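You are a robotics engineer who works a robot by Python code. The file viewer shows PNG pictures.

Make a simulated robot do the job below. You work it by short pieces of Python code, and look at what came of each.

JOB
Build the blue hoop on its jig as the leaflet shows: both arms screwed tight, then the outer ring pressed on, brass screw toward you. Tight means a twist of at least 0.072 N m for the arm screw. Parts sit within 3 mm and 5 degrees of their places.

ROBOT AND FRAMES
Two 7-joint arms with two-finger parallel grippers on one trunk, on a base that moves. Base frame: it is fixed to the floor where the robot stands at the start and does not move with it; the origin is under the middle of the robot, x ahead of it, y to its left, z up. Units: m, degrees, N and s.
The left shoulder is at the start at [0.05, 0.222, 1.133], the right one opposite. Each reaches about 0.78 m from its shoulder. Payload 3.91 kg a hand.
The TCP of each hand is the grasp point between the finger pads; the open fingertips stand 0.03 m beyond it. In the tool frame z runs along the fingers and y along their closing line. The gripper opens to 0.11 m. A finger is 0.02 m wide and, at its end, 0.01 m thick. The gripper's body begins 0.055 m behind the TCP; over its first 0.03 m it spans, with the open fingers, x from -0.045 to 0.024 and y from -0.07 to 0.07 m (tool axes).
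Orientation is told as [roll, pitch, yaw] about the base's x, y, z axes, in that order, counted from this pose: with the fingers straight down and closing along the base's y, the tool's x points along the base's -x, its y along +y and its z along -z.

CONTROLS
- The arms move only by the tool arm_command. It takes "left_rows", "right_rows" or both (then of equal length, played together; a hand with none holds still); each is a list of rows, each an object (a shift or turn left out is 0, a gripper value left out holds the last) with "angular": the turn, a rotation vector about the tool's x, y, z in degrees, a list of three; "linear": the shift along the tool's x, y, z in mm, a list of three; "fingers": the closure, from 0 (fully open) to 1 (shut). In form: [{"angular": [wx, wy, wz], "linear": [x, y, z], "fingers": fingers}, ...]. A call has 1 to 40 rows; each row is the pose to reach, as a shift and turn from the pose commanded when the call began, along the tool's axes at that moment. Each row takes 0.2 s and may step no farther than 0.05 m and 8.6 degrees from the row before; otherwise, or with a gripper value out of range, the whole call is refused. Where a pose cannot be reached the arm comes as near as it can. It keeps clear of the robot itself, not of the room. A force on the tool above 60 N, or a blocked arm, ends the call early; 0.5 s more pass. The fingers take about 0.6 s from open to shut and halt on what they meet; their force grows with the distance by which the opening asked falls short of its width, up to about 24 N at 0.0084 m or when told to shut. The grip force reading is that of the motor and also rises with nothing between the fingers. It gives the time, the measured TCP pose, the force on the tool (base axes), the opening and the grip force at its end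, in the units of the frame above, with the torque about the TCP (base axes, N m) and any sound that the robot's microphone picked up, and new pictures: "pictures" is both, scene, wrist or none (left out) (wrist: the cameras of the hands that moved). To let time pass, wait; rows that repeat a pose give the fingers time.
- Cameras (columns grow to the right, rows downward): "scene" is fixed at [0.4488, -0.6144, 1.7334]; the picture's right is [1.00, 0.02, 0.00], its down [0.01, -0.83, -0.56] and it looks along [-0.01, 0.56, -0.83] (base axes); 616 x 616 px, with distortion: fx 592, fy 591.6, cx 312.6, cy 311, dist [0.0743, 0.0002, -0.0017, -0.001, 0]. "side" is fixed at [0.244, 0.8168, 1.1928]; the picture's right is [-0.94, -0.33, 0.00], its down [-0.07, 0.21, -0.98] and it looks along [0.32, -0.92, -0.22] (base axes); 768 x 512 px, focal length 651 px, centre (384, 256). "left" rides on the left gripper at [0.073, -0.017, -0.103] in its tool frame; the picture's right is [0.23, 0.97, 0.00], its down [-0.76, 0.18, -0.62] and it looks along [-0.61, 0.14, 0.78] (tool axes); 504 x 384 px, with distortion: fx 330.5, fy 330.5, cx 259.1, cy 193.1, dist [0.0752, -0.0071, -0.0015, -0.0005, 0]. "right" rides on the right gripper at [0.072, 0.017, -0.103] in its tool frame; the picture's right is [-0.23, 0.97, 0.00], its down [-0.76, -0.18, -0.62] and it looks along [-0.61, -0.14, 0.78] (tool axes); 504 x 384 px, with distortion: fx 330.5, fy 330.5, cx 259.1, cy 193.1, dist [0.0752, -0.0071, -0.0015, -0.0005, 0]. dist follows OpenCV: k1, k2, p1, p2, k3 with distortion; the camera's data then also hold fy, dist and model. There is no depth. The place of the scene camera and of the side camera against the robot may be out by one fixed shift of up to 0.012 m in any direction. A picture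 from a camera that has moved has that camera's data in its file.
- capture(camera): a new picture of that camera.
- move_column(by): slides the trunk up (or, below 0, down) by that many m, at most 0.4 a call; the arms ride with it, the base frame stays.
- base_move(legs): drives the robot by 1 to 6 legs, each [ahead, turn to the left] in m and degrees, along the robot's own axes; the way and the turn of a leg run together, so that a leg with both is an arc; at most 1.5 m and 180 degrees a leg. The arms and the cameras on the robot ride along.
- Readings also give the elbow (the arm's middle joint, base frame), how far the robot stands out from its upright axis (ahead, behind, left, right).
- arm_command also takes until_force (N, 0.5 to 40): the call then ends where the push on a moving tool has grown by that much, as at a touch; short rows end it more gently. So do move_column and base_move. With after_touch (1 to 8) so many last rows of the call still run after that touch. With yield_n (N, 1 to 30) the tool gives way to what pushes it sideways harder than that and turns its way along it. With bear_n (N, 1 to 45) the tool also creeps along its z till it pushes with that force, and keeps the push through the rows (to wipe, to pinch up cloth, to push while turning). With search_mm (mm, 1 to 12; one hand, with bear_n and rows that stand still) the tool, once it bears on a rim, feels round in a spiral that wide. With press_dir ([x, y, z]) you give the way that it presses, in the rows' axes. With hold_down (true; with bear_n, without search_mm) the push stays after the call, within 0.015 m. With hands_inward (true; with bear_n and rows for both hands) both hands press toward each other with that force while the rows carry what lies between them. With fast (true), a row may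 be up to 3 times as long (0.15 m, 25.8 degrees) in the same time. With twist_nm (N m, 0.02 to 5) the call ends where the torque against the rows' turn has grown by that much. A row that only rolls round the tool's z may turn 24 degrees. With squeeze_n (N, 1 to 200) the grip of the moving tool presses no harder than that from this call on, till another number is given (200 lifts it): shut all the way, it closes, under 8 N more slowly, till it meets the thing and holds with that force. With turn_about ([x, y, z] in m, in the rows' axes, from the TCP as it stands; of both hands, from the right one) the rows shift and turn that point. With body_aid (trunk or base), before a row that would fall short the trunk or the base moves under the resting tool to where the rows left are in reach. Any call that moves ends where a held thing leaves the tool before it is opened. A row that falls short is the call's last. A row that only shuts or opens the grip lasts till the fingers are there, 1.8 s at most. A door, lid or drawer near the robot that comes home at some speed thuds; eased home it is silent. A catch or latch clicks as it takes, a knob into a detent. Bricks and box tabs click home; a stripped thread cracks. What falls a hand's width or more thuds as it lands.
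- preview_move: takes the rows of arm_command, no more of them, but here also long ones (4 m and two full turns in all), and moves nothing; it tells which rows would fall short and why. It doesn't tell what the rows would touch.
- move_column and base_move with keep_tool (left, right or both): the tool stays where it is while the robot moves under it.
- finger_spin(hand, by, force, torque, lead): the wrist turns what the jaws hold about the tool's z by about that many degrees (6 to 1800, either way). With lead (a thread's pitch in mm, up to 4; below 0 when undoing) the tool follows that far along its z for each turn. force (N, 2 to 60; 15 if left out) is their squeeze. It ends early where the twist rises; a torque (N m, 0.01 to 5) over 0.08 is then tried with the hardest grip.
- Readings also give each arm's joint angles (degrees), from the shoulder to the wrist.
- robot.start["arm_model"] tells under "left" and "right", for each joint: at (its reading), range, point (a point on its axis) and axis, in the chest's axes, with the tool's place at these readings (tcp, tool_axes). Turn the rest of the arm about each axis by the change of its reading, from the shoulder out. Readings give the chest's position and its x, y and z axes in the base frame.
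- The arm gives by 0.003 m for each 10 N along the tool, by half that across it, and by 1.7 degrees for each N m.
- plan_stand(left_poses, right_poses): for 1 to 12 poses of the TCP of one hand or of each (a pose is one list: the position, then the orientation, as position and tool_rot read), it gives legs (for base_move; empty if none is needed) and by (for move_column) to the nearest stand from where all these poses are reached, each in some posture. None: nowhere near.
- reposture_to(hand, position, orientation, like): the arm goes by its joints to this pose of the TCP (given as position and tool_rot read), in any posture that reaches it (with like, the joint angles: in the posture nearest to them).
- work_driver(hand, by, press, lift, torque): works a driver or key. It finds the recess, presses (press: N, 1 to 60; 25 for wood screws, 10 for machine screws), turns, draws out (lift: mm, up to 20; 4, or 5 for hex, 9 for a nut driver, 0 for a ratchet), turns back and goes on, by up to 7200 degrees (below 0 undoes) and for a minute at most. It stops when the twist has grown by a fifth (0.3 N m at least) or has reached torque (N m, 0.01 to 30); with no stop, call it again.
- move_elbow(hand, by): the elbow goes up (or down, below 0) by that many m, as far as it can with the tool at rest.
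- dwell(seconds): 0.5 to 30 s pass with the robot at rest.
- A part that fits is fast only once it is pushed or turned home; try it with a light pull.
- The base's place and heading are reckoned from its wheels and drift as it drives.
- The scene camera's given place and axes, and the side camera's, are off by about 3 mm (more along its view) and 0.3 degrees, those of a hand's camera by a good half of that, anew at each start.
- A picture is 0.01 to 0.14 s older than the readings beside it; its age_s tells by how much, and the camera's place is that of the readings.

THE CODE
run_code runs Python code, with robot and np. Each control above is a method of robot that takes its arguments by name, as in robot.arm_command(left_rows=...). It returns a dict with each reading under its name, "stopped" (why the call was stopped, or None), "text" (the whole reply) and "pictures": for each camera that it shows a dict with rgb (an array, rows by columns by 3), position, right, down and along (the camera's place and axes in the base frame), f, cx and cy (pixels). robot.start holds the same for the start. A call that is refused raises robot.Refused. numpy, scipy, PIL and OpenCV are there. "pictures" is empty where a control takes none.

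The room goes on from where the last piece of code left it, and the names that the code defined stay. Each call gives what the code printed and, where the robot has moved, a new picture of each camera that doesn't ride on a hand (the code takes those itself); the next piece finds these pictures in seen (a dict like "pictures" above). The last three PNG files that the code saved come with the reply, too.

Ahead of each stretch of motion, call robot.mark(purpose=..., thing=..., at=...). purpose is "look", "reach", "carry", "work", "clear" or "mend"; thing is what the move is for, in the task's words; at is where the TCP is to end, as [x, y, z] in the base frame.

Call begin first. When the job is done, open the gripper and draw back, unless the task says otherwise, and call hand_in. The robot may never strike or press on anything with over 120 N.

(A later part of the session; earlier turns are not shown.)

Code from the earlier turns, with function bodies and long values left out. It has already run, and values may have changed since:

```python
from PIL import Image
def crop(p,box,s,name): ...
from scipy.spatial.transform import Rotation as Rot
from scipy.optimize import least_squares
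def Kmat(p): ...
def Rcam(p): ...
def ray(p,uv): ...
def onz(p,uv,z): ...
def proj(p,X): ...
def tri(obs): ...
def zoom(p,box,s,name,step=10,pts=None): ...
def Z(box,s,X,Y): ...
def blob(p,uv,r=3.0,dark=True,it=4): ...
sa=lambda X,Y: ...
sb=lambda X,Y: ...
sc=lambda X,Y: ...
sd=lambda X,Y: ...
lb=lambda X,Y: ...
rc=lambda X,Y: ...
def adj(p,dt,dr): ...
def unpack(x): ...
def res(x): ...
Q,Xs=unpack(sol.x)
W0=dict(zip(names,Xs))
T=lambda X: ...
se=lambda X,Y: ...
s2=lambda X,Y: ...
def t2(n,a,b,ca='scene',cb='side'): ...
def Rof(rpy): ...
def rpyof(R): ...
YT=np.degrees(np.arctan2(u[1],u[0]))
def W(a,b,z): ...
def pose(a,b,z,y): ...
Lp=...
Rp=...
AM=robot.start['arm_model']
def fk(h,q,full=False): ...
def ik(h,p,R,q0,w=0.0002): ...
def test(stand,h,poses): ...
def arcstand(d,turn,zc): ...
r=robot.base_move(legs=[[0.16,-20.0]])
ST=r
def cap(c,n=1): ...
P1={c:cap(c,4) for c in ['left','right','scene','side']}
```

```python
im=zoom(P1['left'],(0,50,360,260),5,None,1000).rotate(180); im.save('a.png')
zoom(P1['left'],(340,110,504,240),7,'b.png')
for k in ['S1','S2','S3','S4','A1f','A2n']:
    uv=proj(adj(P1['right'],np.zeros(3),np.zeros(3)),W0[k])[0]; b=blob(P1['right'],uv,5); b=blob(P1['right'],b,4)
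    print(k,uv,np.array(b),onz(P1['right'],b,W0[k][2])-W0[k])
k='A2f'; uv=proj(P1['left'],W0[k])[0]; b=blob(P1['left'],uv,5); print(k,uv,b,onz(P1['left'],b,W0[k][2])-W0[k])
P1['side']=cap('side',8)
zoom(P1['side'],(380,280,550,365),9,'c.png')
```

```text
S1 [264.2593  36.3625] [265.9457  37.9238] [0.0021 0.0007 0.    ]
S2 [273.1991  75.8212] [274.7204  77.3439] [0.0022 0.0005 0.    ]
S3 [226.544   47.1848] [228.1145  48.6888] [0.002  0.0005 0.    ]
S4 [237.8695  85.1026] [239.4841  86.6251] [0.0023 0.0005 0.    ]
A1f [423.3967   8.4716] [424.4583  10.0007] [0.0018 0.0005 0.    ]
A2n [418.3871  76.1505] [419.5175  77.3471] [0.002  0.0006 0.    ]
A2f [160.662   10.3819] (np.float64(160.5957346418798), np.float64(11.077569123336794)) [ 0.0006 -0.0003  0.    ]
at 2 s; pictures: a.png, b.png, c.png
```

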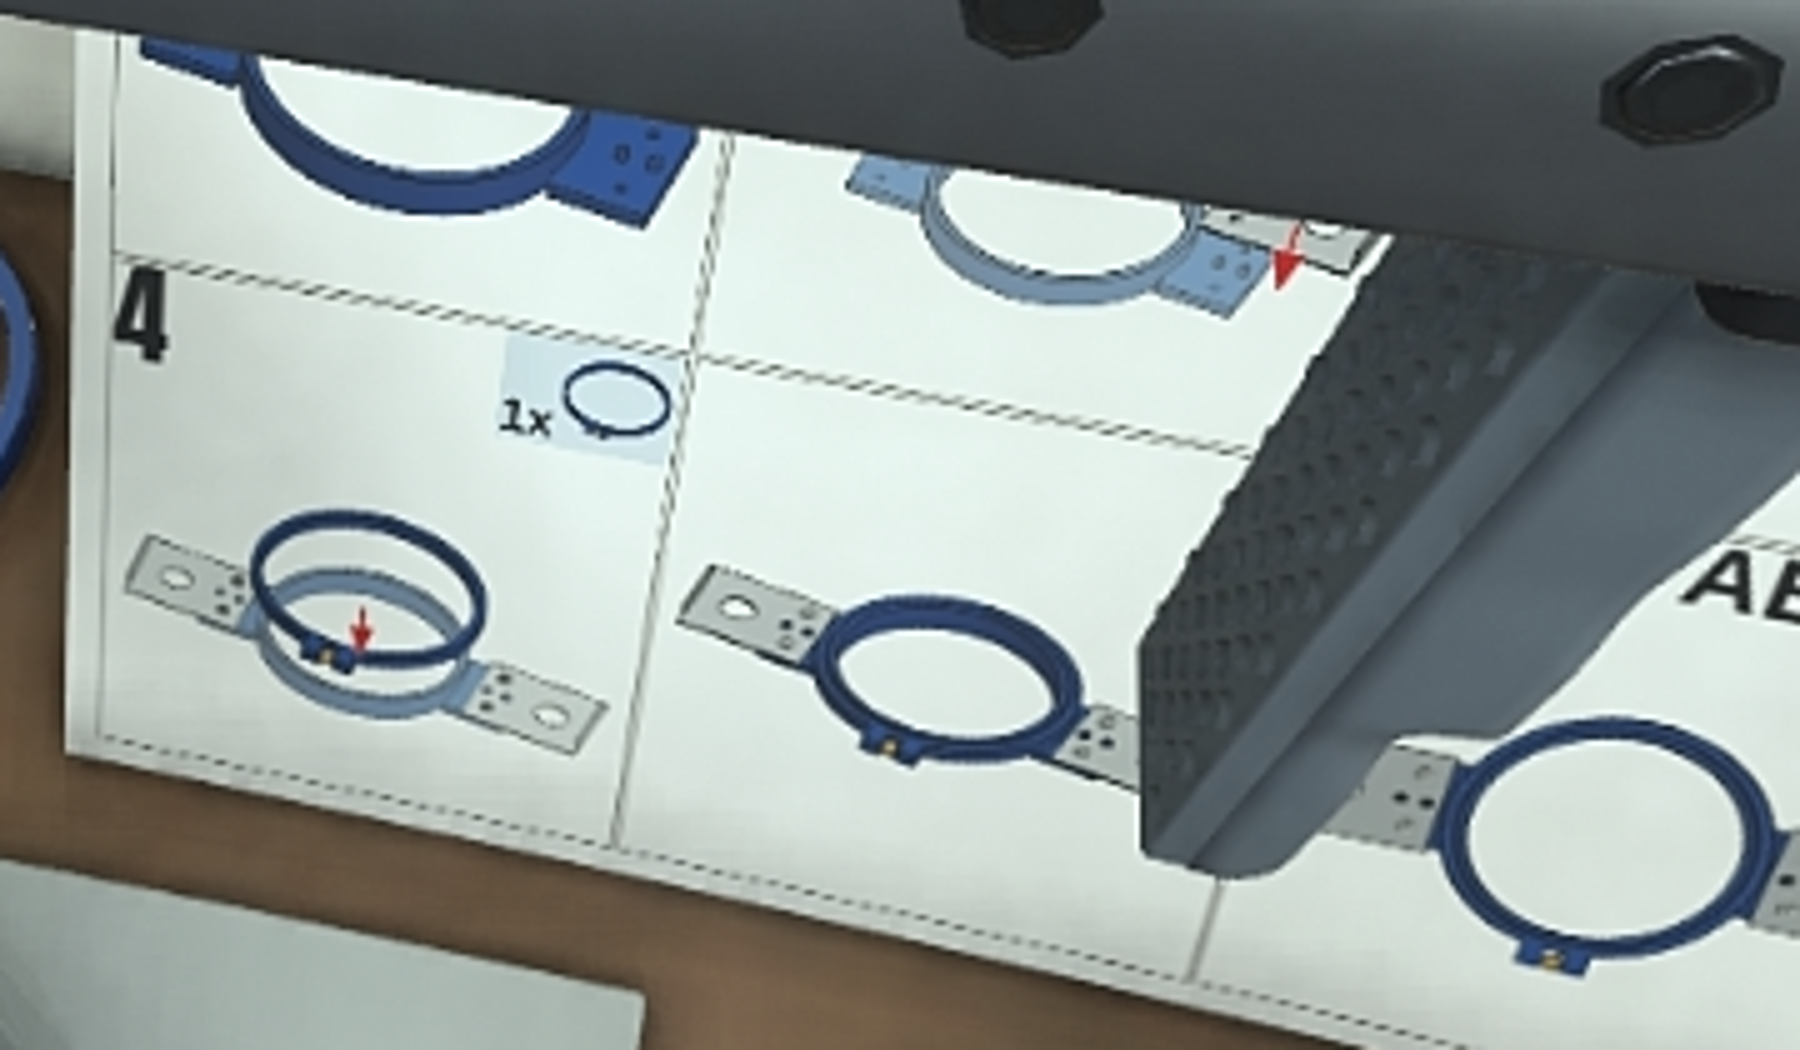

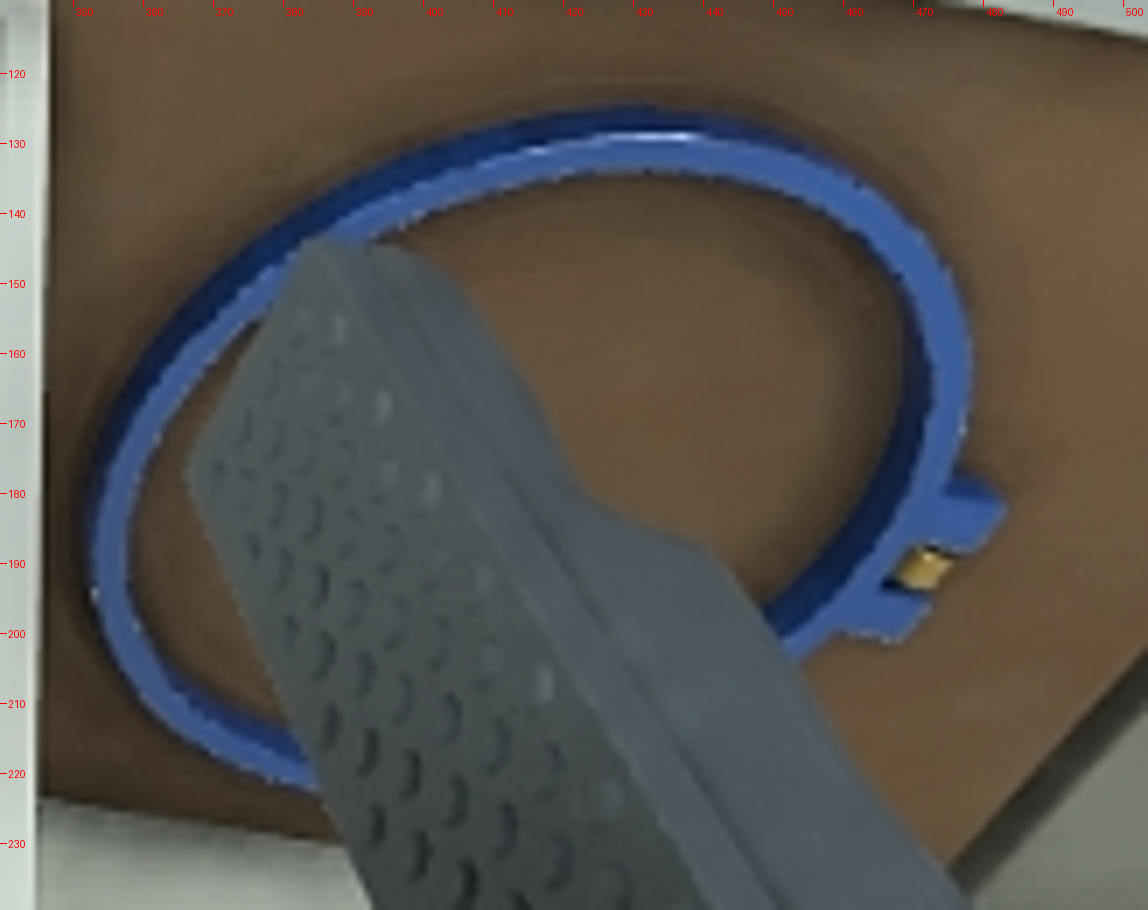

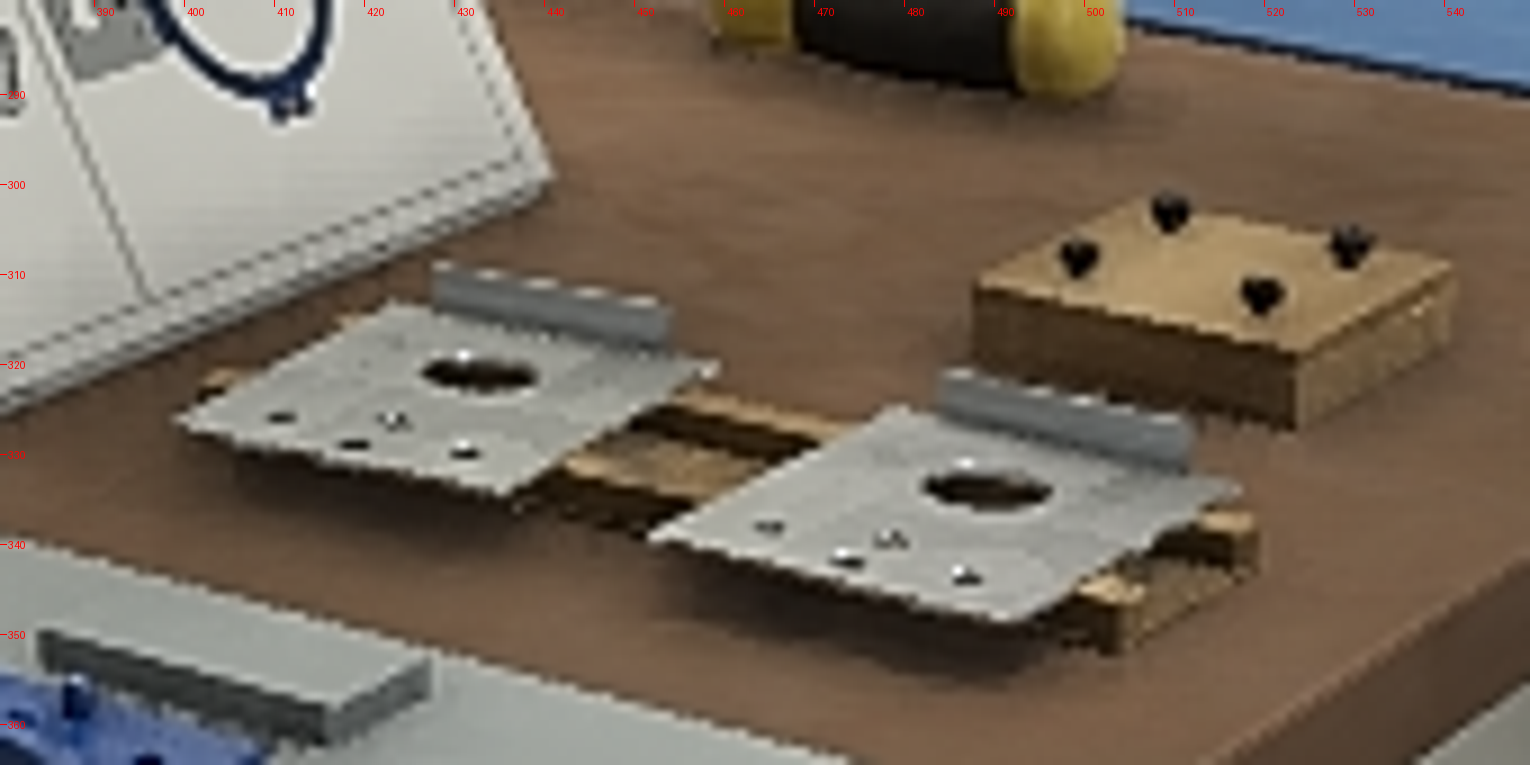

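```python
from scipy.interpolate import BSpline, PchipInterpolator
cmd={h:np.r_[ST[h+'_position'],ST[h+'_tool_rot']].astype(float) for h in ['left','right']}
fing={'left':0.,'right':0.}
def clos(w): return float(np.clip(1-w/0.11,0,1))
def TP(a,b,z,y,roll=0,pitch=0): return np.r_[W(a,b,z),roll,pitch,YT+y]
def curve(h,wps,N=400):
    Pn=np.array([cmd[h]]+[np.array(w,float) for w in wps]); k=min(2,len(Pn)-1); n=len(Pn)
    t=np.r_[[0]*k,np.linspace(0,1,n-k+1),[1]*k]
    return BSpline(t,Pn,k)(np.linspace(0,1,N))
def cost(c,vl,va):
    d=np.diff(c,axis=0); return np.r_[0,np.cumsum(np.maximum(np.linalg.norm(d[:,:3],axis=1)/vl,np.linalg.norm(d[:,3:],axis=1)/va)+1e-9)]
def prof(n):
    if n<=2: return np.arange(1,n+1)/n
    w=np.minimum(1,np.minimum(np.arange(n)+.8,np.arange(n)[::-1]+.6)/2.2); return np.cumsum(w)/w.sum()
def nrows(L):
    n=1
    while L*np.diff(np.r_[0,prof(n)]).max()>1: n+=1
    return n
def torows(h,poses,fs=None):
    p0=cmd[h][:3];Ra=Rof(cmd[h][3:]); rows=[]
    for i,q in enumerate(poses):
        row={'linear':[float(x) for x in Ra.T@(q[:3]-p0)*1000],'angular':[float(x) for x in Rot.from_matrix(Ra.T@Rof(q[3:])).as_rotvec(degrees=True)]}
        if fs is not None: row['fingers']=float(fs[i])
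        rows.append(row)
    return rows
def plan(moves,vl=0.04,va=8.2,n=None):
    cs={h:curve(h,m['wps']) for h,m in moves.items()}; ls={h:cost(c,vl,va) for h,c in cs.items()}
    n=max([nrows(l[-1]) for l in ls.values()]+[n or 1]); out={}
    for h,m in moves.items():
        i0=m.get('delay',0); s=np.r_[np.zeros(i0),prof(n-i0)]*ls[h][-1]
        poses=np.array([np.interp(s,ls[h],cs[h][:,j]) for j in range(6)]).T
        fs=None
        if m.get('f') is not None:
            a,b=m.get('fspan',(0.,0.7)); k=np.clip((np.arange(1,n+1)/n-a)/(b-a),0,1); fs=fing[h]+(m['f']-fing[h])*k
        out[h]=(poses,fs)
    return out
def meas(r,h):
    m=np.r_[r[h+'_position'],r[h+'_tool_rot']].astype(float); m[5]+=360*np.round((cmd[h][5]-m[5])/360); return m
def TT(p): return np.r_[T(p[:3]),p[3],p[4],p[5]-YT]
def report(r,hs):
    for h in hs:
        m=meas(r,h)
        print(h,'at',TT(m),'err mm',np.round((m-cmd[h])[:3]*1000,1),'F',r[h+'_force'],'Tq',r[h+'_wrist_torque'],'w',r[h+'_width'],'g',r[h+'_gripper_force'],'q',r[h+'_joint angles'])
    known=('t:','left_','right_','trunk','robot x','stands','chest')
    ex=[l for l in r['text'].split('\n') if not l.startswith(known)]
    print('t',r['t'],'stopped',r['stopped'],'|',' / '.join(ex))
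def run(pl,preview=False,resync=False,**kw):
    global ST
    args={h+'_rows':torows(h,*pl[h]) for h in pl}
    if preview:
        r=robot.preview_move(**args); print(len(list(args.values())[0]),'rows;',r['text']); return r
    r=robot.arm_command(**args,**kw); ST=r
    for h in pl:
        cmd[h]=pl[h][0][-1].copy()
        if pl[h][1] is not None: fing[h]=float(pl[h][1][-1])
    report(r,pl)
    if r['stopped'] or resync:
        for h in pl: cmd[h]=meas(r,h)
    return r
def go(h,wps,f=None,vl=0.04,va=8.2,n=None,fspan=(0,0.7),**kw): return run(plan({h:dict(wps=wps,f=f,fspan=fspan)},vl,va,n),**kw)
LOG=[]
def look(h,n=4):
    p=cap(h,n); p['cam']=h; p['cmd']=cmd[h].copy(); p['meas']=meas(ST,h); p['w']=ST[h+'_width']; LOG.append(p); return p
def show(p,name='a.png',s=2.5,pts=None): zoom(p,(0,0,504,270),s,name,20,pts)
dr=np.array([0.001,0.0002,0])
a2c=(W0['A2n']+W0['A2f'])/2+dr; e=W0['A2f']-W0['A2n']; y2=np.degrees(np.arctan2(e[1],e[0])); print(y2-YT)
ax=np.array([-np.sin(np.radians(y2)),np.cos(np.radians(y2)),0])
g2=a2c-0.040*ax; print(T(g2))
for X,Y in [(548,257),(660,290),(492,400),(620,436),(940,381),(903,532)]: print('rail',T(onz(Q['scene'],sb(X,Y),0.830)))
hov=np.r_[g2[:2],0.90,0,0,y2+90]
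pl=plan({'left':dict(wps=[hov+[0,0,0.08,0,0,-15],hov],f=clos(0.088))})
run(pl,preview=True);
```

```text
5.981585842104122
[ 0.0584 -0.3083  0.8319]
rail [-0.0148 -0.2861  0.83  ]
rail [ 0.0174 -0.2849  0.83  ]
rail [-0.015  -0.3308  0.83  ]
rail [ 0.0207 -0.3288  0.83  ]
rail [ 0.0968 -0.2844  0.83  ]
rail [ 0.0992 -0.3287  0.83  ]
14 rows; every row is in reach
at 2 s; pictures: scene, side
```

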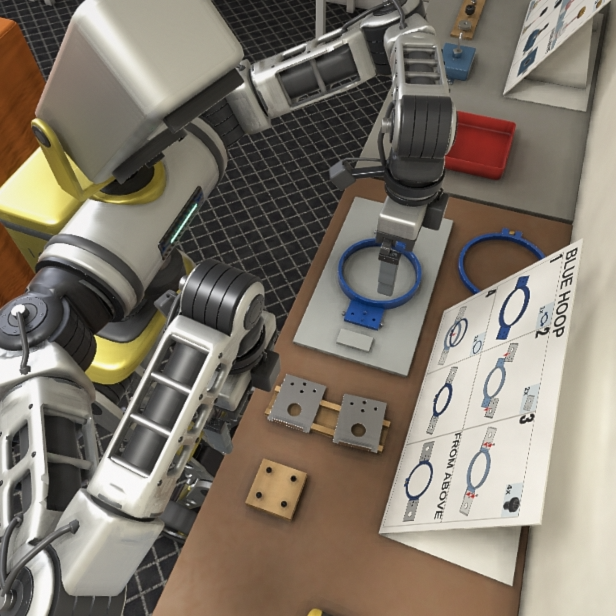

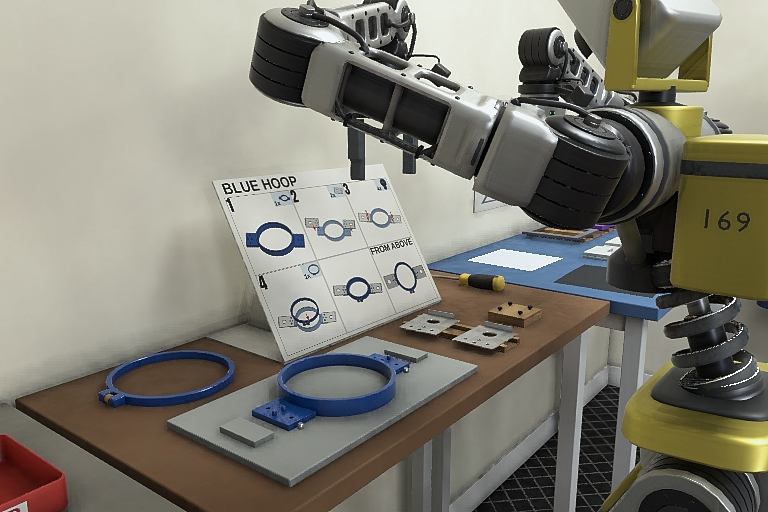

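```python
g2=a2c-0.039*ax
hov=np.r_[g2[:2],0.895,0,0,y2+90]
robot.mark(purpose="reach",thing="far arm on the rack",at=[float(g2[0]),float(g2[1]),0.858])
r=go('left',[hov+[0,0.01,0.07,0,0,-15],hov],f=clos(0.088))
p=look('left'); show(p,s=3,pts=np.array([proj(p,W0[k]+dr)[0] for k in W0]))
```

```text
left at [ 0.0592 -0.3087  0.8948 -0.3    -0.2    95.9995] err mm [ 0.4 -1.6 -0.2] F [0.1, -0.1, 0.6] Tq [-0.01, -0.01, 0.02] w 0.0879 g 0.2 q [97.3, -0.4, -107.8, 83.8, -80.8, 73.5, -1.2]
t 5.0 stopped None | left joints allow a turn about the tool's z of: [170.0, -190.0]
at 5 s; pictures: scene, side, a.png
```

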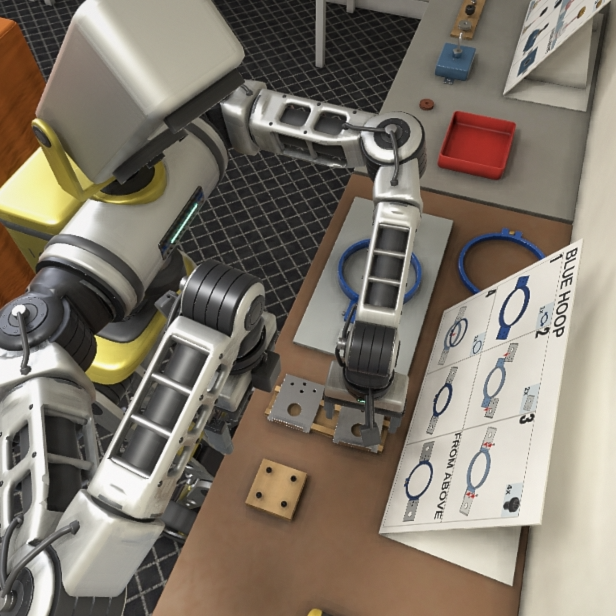

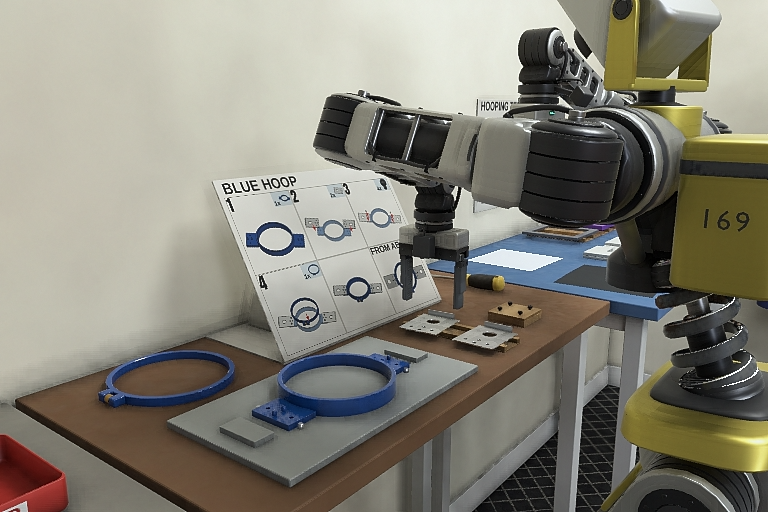

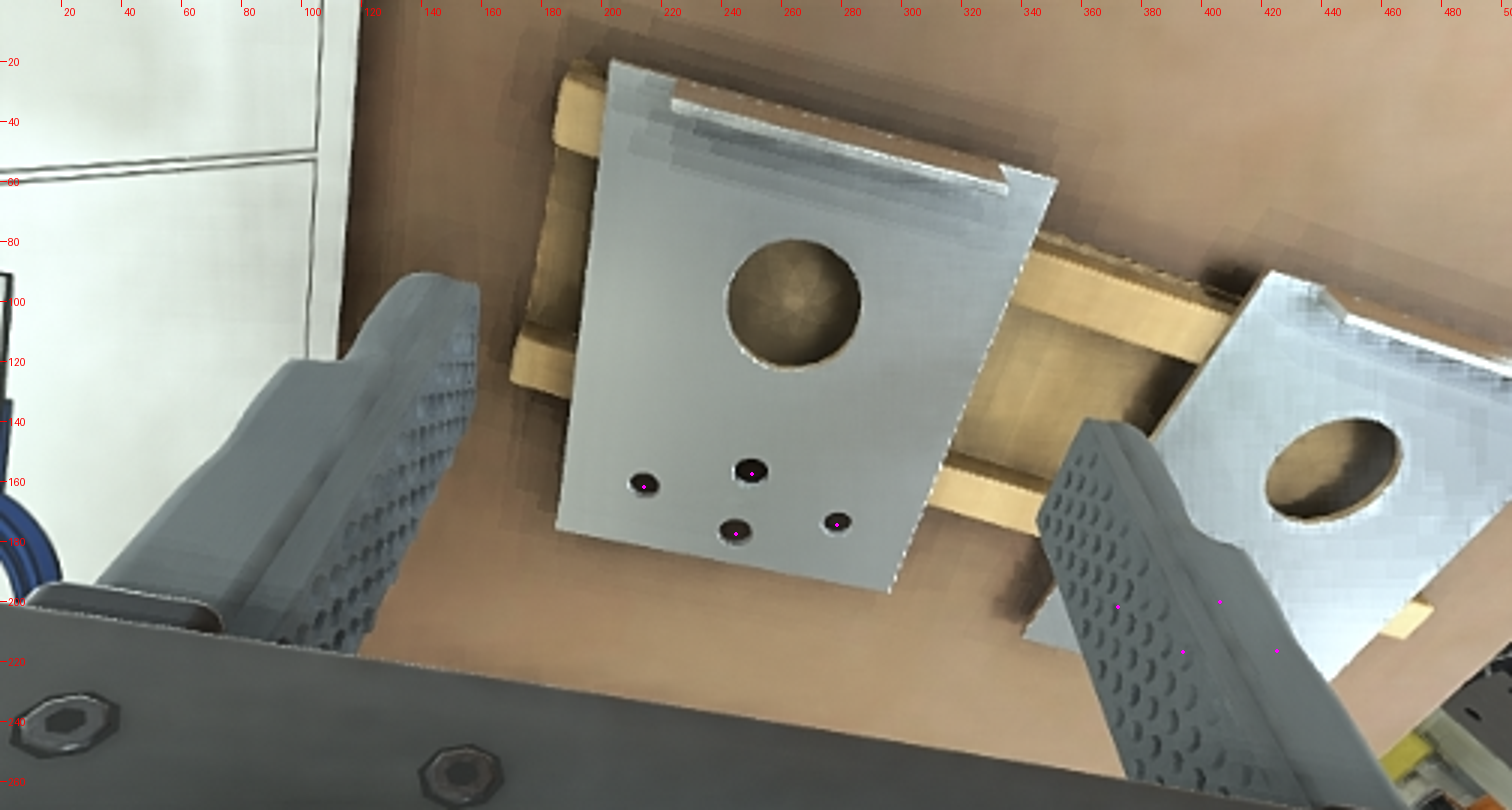

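```python
def toolcam(p):
    m=p['meas']; Rt=Rof(m[3:]); q=dict(p)
    q['position']=Rt.T@(p['position']-m[:3])
    for k in ['right','down','along']: q[k]=Rt.T@p[k]
    return q
pt=toolcam(p); print(pt['position'],pt['right'],pt['down'],pt['along'])
for uv in [(159.2,94.3),(158.7,134),(361,139),(345,173)]: print('tip',onz(pt,uv,0.03))
for uv in [(203,19.3),(352,59),(296,196.7),(184.7,175.3),(264,100.5)]: print('corner',T(onz(p,uv,0.832)),onz(pt,uv,0.063))
for k in ['A2n','A2f','A2p1','A2p2']:
    b=blob(p,proj(p,W0[k]+dr)[0],7); print(k,T(onz(p,b,0.832)),onz(pt,b,0.063))
for uv in [(340,98),(346,80),(314,152),(309,168),(184,46),(173,112)]: print('rail',T(onz(p,uv,0.830)),onz(pt,uv,0.065))
tips=np.array([[x,y,0.03] for x in(-.01,.01) for y in (-.044,.044)])
zoom(p,(120,70,400,210),6,'a.png',10,proj(pt,tips))
```

```text
[ 0.0721 -0.0177 -0.1039] [ 0.2275  0.9738 -0.0007] [-0.7613  0.1773 -0.6237] [-0.6073  0.1424  0.7817]
tip [ 0.0096 -0.0454  0.03  ]
tip [-0.009  -0.0449  0.03  ]
tip [0.0093 0.0447 0.03  ]
tip [-0.01   0.045  0.03 ]
corner [ 0.0971 -0.3384  0.832 ] [ 0.0337 -0.0343  0.063 ]
corner [ 0.0258 -0.3453  0.832 ] [0.033  0.0375 0.063 ]
corner [ 0.0172 -0.2578  0.832 ] [-0.055   0.0368  0.063 ]
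corner [ 0.0887 -0.2507  0.832 ] [-0.0542 -0.0351  0.063 ]
corner [ 0.0588 -0.3123  0.832 ] [0.0036 0.0011 0.063 ]
A2n [ 0.0345 -0.2713  0.832 ] [-0.0397  0.021   0.063 ]
A2f [ 0.0741 -0.2671  0.832 ] [-0.0395 -0.0188  0.063 ]
A2p1 [ 0.0536 -0.2622  0.832 ] [-0.0466  0.001   0.063 ]
A2p2 [ 0.0551 -0.2772  0.832 ] [-0.0316  0.0011  0.063 ]
rail [ 0.0212 -0.3257  0.83  ] [0.013  0.0401 0.065 ]
rail [ 0.0228 -0.335   0.83  ] [0.0225 0.0394 0.065 ]
rail [ 0.0199 -0.2913  0.83  ] [-0.0213  0.0377  0.065 ]
rail [ 0.0179 -0.2799  0.83  ] [-0.0329  0.0385  0.065 ]
rail [ 0.1033 -0.3239  0.83  ] [ 0.02  -0.042  0.065]
rail [ 0.1028 -0.2888  0.83  ] [-0.0149 -0.0451  0.065 ]
at 5 s; pictures: a.png
```

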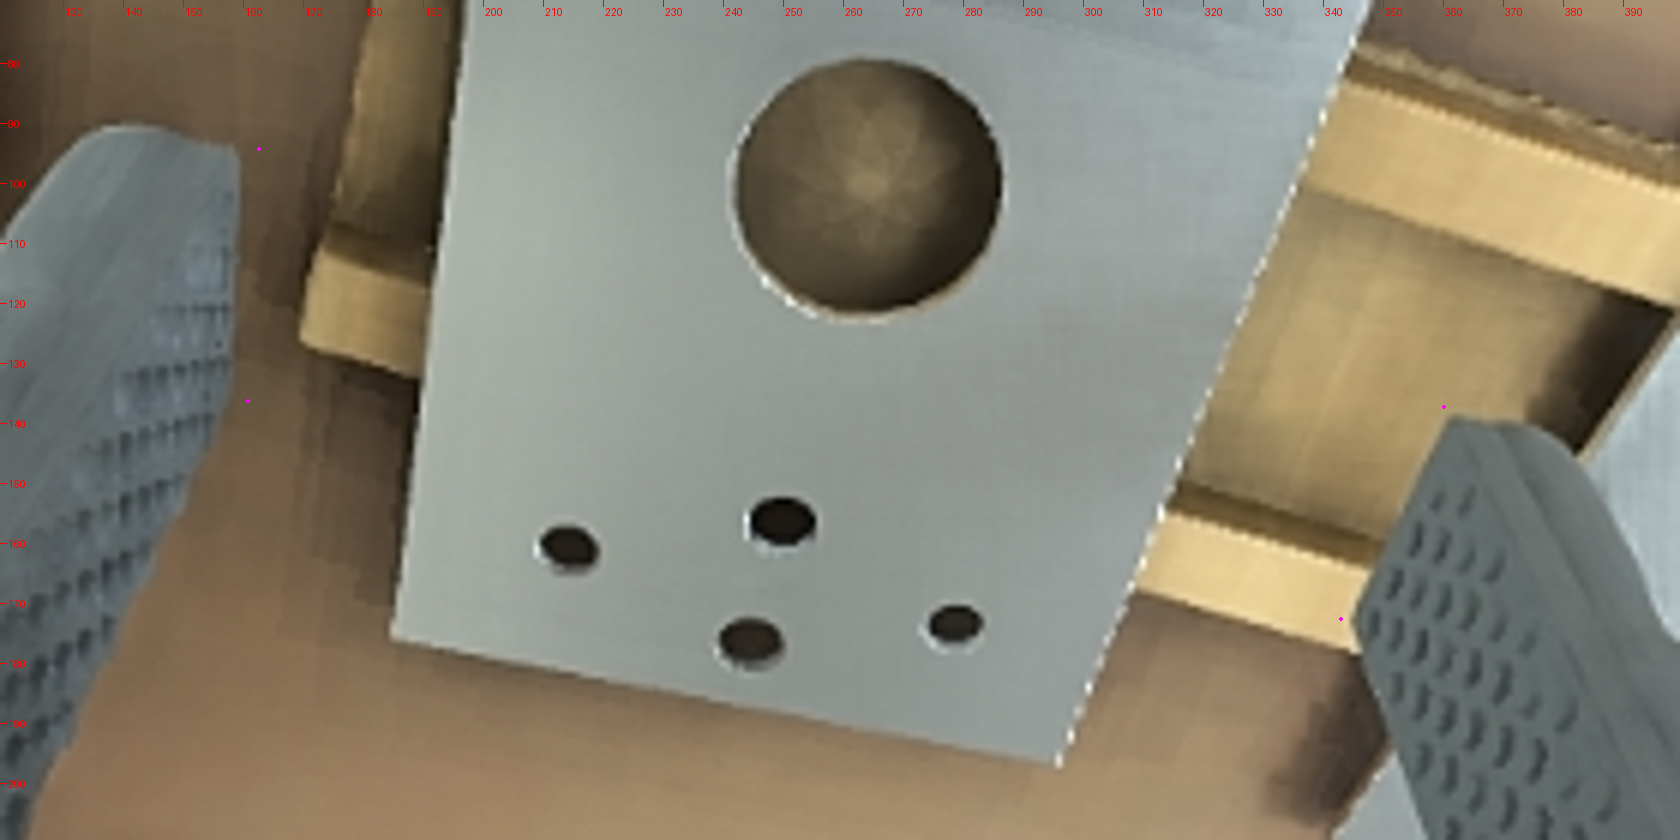

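```python
def tshift(h,dx=0,dy=0,dz=0,dyaw=0,base=None):
    b=cmd[h] if base is None else base
    return np.r_[b[:3]+Rof(b[3:])@np.array([dx,dy,dz]),b[3],b[4],b[5]+dyaw]
def grip(h,f,**kw):
    return run({h:(np.array([cmd[h]]),[f])},**kw)
t=tshift('left',-0.001,0.001,0,-0.5); t[2]=0.8572
r=go('left',[t+[0,0,0.02,0,0,0],t],vl=0.015,until_force=6)
if not r['stopped']:
    r=grip('left',1.0)
p=look('left'); show(p,s=3)
```

```text
left at [ 0.0571 -0.307   0.8573 -0.4    -0.1    95.3995] err mm [-0.3 -0.5  0.1] F [-0.4, 0.2, -0.1] Tq [-0.01, -0.02, -0.01] w 0.0879 g 0.2 q [95.0, -1.5, -111.5, 82.9, -82.1, 69.5, -1.6]
t 6.9 stopped None | left joints allow a turn about the tool's z of: [170.0, -190.0]
left at [ 0.0572 -0.3069  0.8571 -0.3    -0.1    95.3995] err mm [-0.2 -0.5 -0.1] F [0.1, 0.1, 0.5] Tq [-0.01, 0.05, -0.03] w 0.0714 g 24.0 q [95.0, -1.5, -111.5, 82.9, -82.1, 69.5, -1.6]
t 7.8 stopped None | left joints allow a turn about the tool's z of: [170.0, -190.0]
at 8 s; pictures: scene, side, a.png
```

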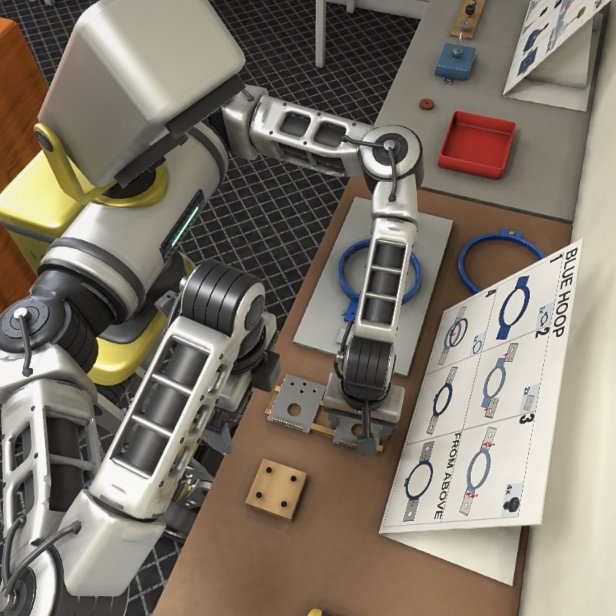

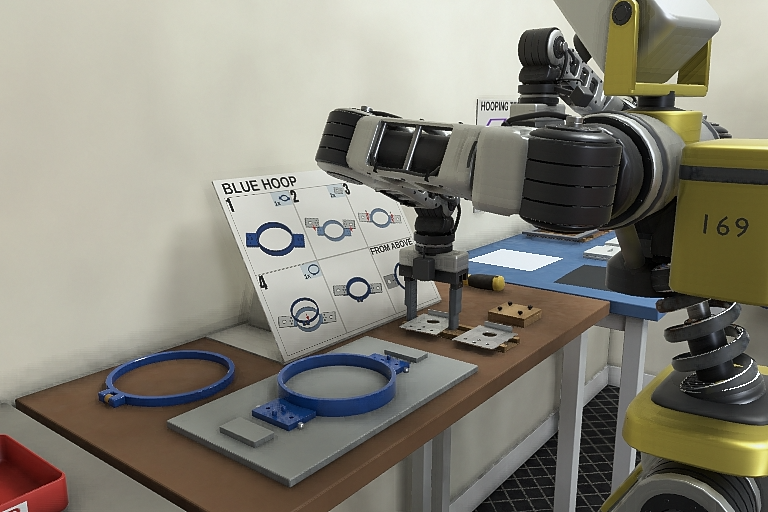

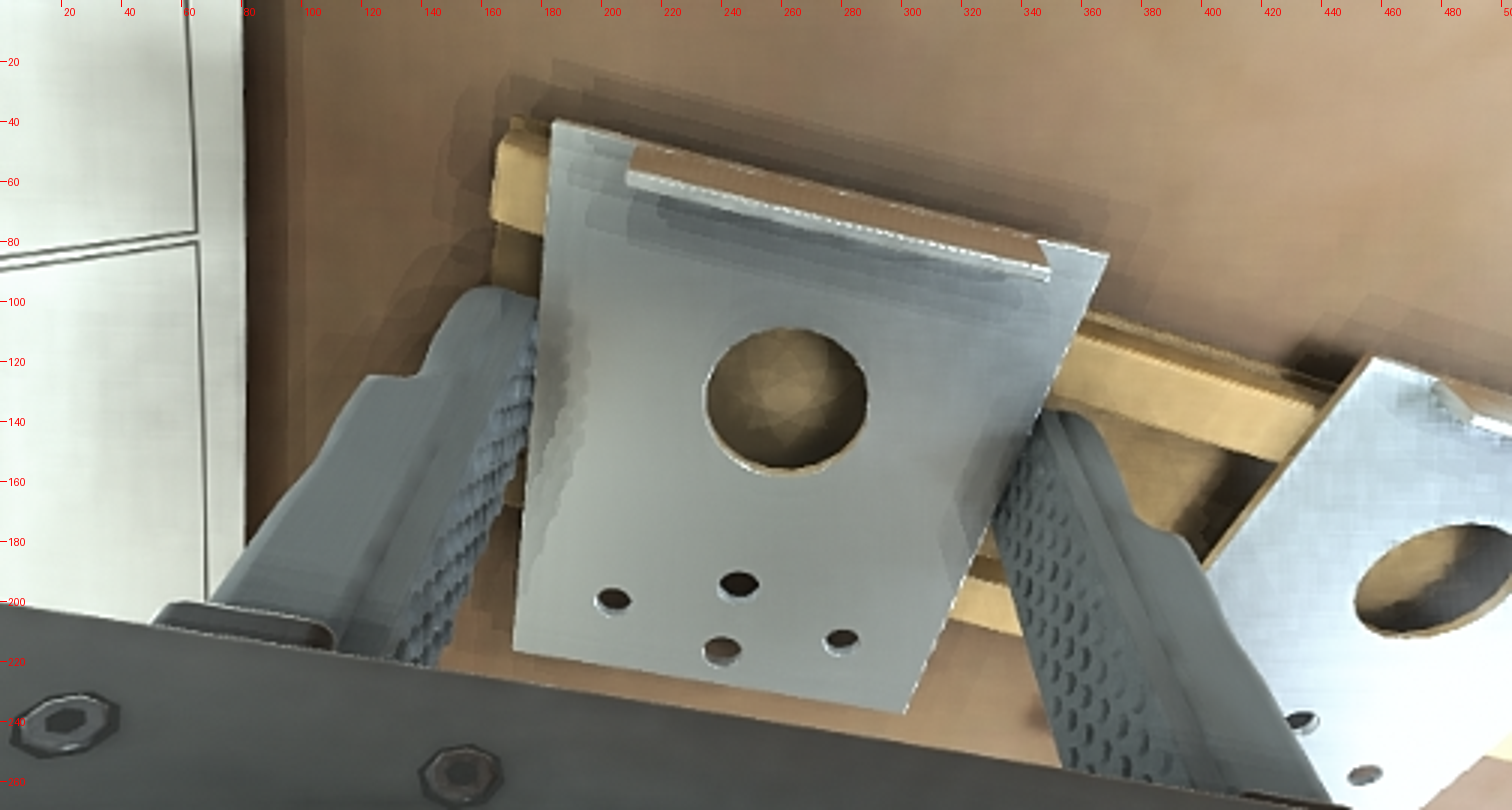

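```python
pA2=p
a1c=(W0['A1n']+W0['A1f'])/2+np.array([0.0015,0.0004,0]); e=W0['A1f']-W0['A1n']; y1=np.degrees(np.arctan2(e[1],e[0])); print(y1-YT)
ax1=np.array([-np.sin(np.radians(y1)),np.cos(np.radians(y1)),0]); g1=a1c-0.0375*ax1; print(T(g1))
hovR=np.r_[g1[:2],0.895,0,0,y1-90]
c=cmd['left']
mv={'left':dict(wps=[c+[0,0,0.07,0,0,2],TP(0.02,-0.15,0.94,175),TP(0,0.03,0.93,262),TP(0.001,0.075,0.905,270)]),
    'right':dict(wps=[hovR+[0,0,0.08,0,0,15],hovR],f=clos(0.088),delay=12,fspan=(0.5,0.9))}
pl=plan(mv); 
print(np.array([TT(q) for q in pl['left'][0]])[::3])
run(pl,preview=True);
```

```text
0.29982412381425405
[-0.0507 -0.3074  0.8317]
[[  0.057   -0.3055   0.8714   0.       0.      96.3249]
 [  0.0474  -0.2651   0.9254   0.       0.     117.8154]
 [  0.0359  -0.2168   0.9345   0.       0.     141.8797]
 [  0.0259  -0.168    0.9368   0.       0.     165.944 ]
 [  0.0176  -0.1187   0.9371   0.       0.     190.0083]
 [  0.011   -0.0692   0.9355   0.       0.     214.0727]
 [  0.0057  -0.0176   0.9312   0.       0.     238.137 ]
 [  0.0014   0.0446   0.918    0.       0.     262.2013]]
24 rows; every row is in reach
at 8 s; pictures: scene, side
```

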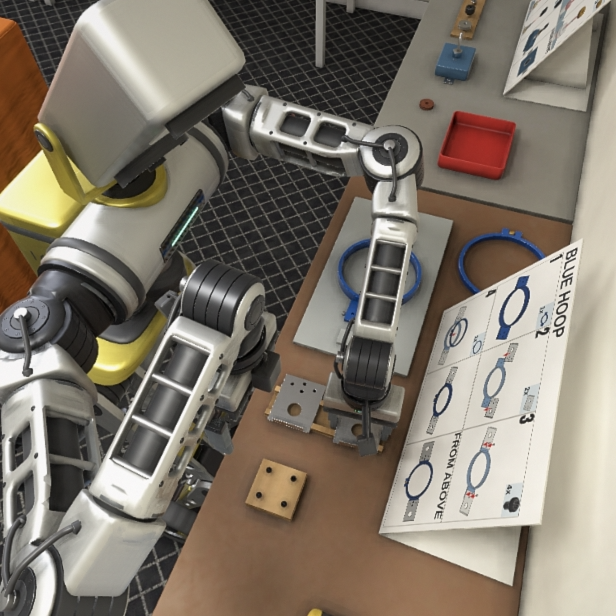

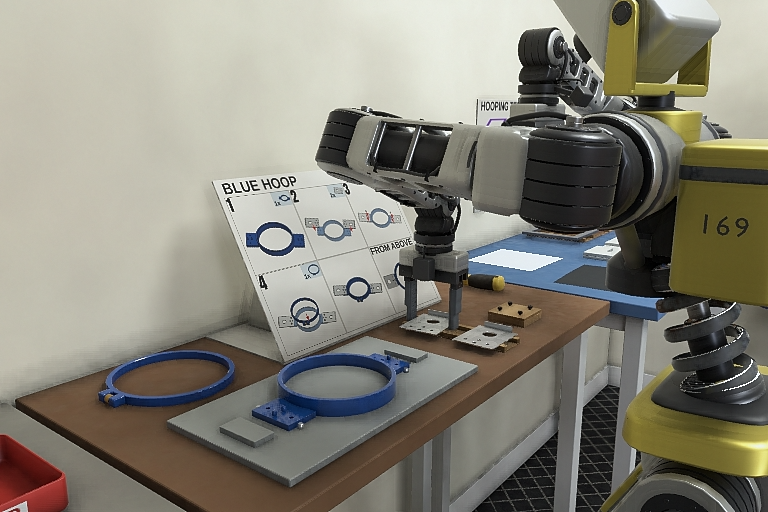

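```python
mv['left']['wps'][-1]=TP(0.001,0.07,0.90,270)
pl=plan(mv)
robot.mark(purpose="carry",thing="arm to the hoop's left tab",at=[float(x) for x in W(0.001,0.1435,0.864)])
r=run(pl)
p=look('left'); pL1=p; show(p,'a.png',s=3,pts=np.array([proj(p,W0[k]+dr)[0] for k in ['LhN','LhF']]))
pr=look('right'); show(pr,'b.png',s=3,pts=np.array([proj(pr,W0[k]+dr)[0] for k in W0]))
```

```text
Traceback (most recent call last):
  File "code17", line 5, in <module>
    r=run(pl)
  File "code12", line 53, in run
    r=robot.arm_command(**args,**kw); ST=r
Refused: row 15 steps farther than a row can; nothing moved
at 8 s; pictures: scene, side
```

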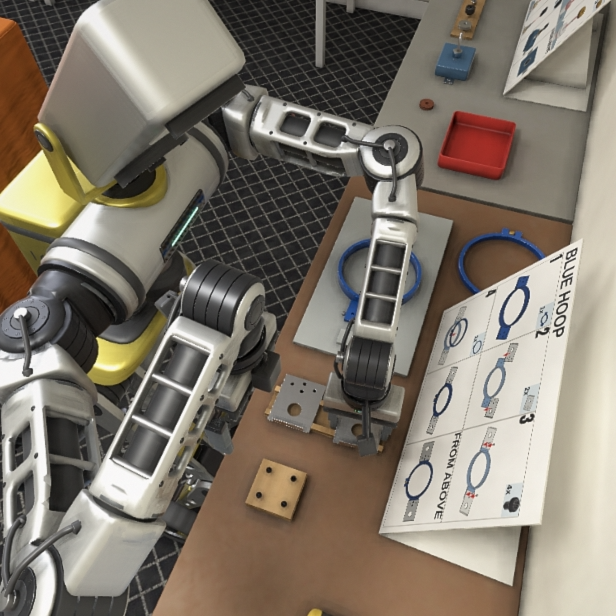

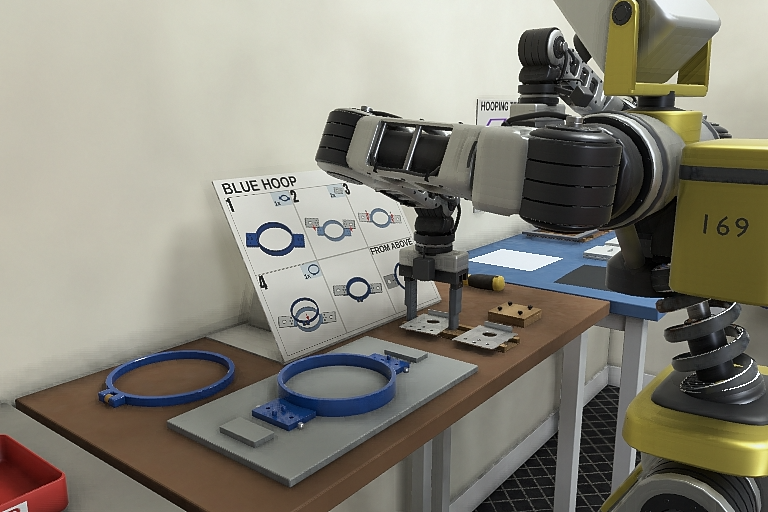

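```python
def plan(moves,vl=0.04,va=8.2,n=None):
    cs={h:curve(h,m['wps']) for h,m in moves.items()}; ls={h:cost(c,vl,va) for h,c in cs.items()}
    n=max([nrows(l[-1])+moves[h].get('delay',0) for h,l in ls.items()]+[n or 1]); out={}
    for h,m in moves.items():
        i0=m.get('delay',0); s=np.r_[np.zeros(i0),prof(n-i0)]*ls[h][-1]
        poses=np.array([np.interp(s,ls[h],cs[h][:,j]) for j in range(6)]).T
        fs=None
        if m.get('f') is not None:
            a,b=m.get('fspan',(0.,0.7)); k=np.clip((np.arange(1,n+1)/n-a)/(b-a),0,1); fs=fing[h]+(m['f']-fing[h])*k
        out[h]=(poses,fs)
    return out
mv['right']['delay']=11
pl=plan(mv)
r=run(pl)
p=look('left'); pL1=p; show(p,'a.png',s=3,pts=np.array([proj(p,W0[k]+dr)[0] for k in ['LhN','LhF']]))
pr=look('right'); show(pr,'b.png',s=3,pts=np.array([proj(pr,W0[k]+dr)[0] for k in W0]))
```

```text
left at [  0.0028   0.0693   0.899    0.       0.1    269.8995] err mm [ 1.5 -1.2 -1. ] F [0.8, -0.2, -0.4] Tq [0.02, -0.01, 0.01] w 0.0714 g 24.3 q [114.5, 74.5, -125.1, 124.8, -91.3, 77.0, 139.4]
right at [ -0.0493  -0.3074   0.8941   0.      -0.2    -89.5005] err mm [ 1.3 -0.4 -0.9] F [0.2, -0.1, 0.0] Tq [0.01, 0.01, 0.0] w 0.088 g 0.0 q [90.4, 30.2, -99.6, 127.9, -95.5, 82.5, 6.5]
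t 13.2 stopped None | left joints allow a turn about the tool's z of: [310.0, -30.0] / right joints allow a turn about the tool's z of: [170.0, -180.0]
at 13 s; pictures: scene, side, a.png, b.png
```

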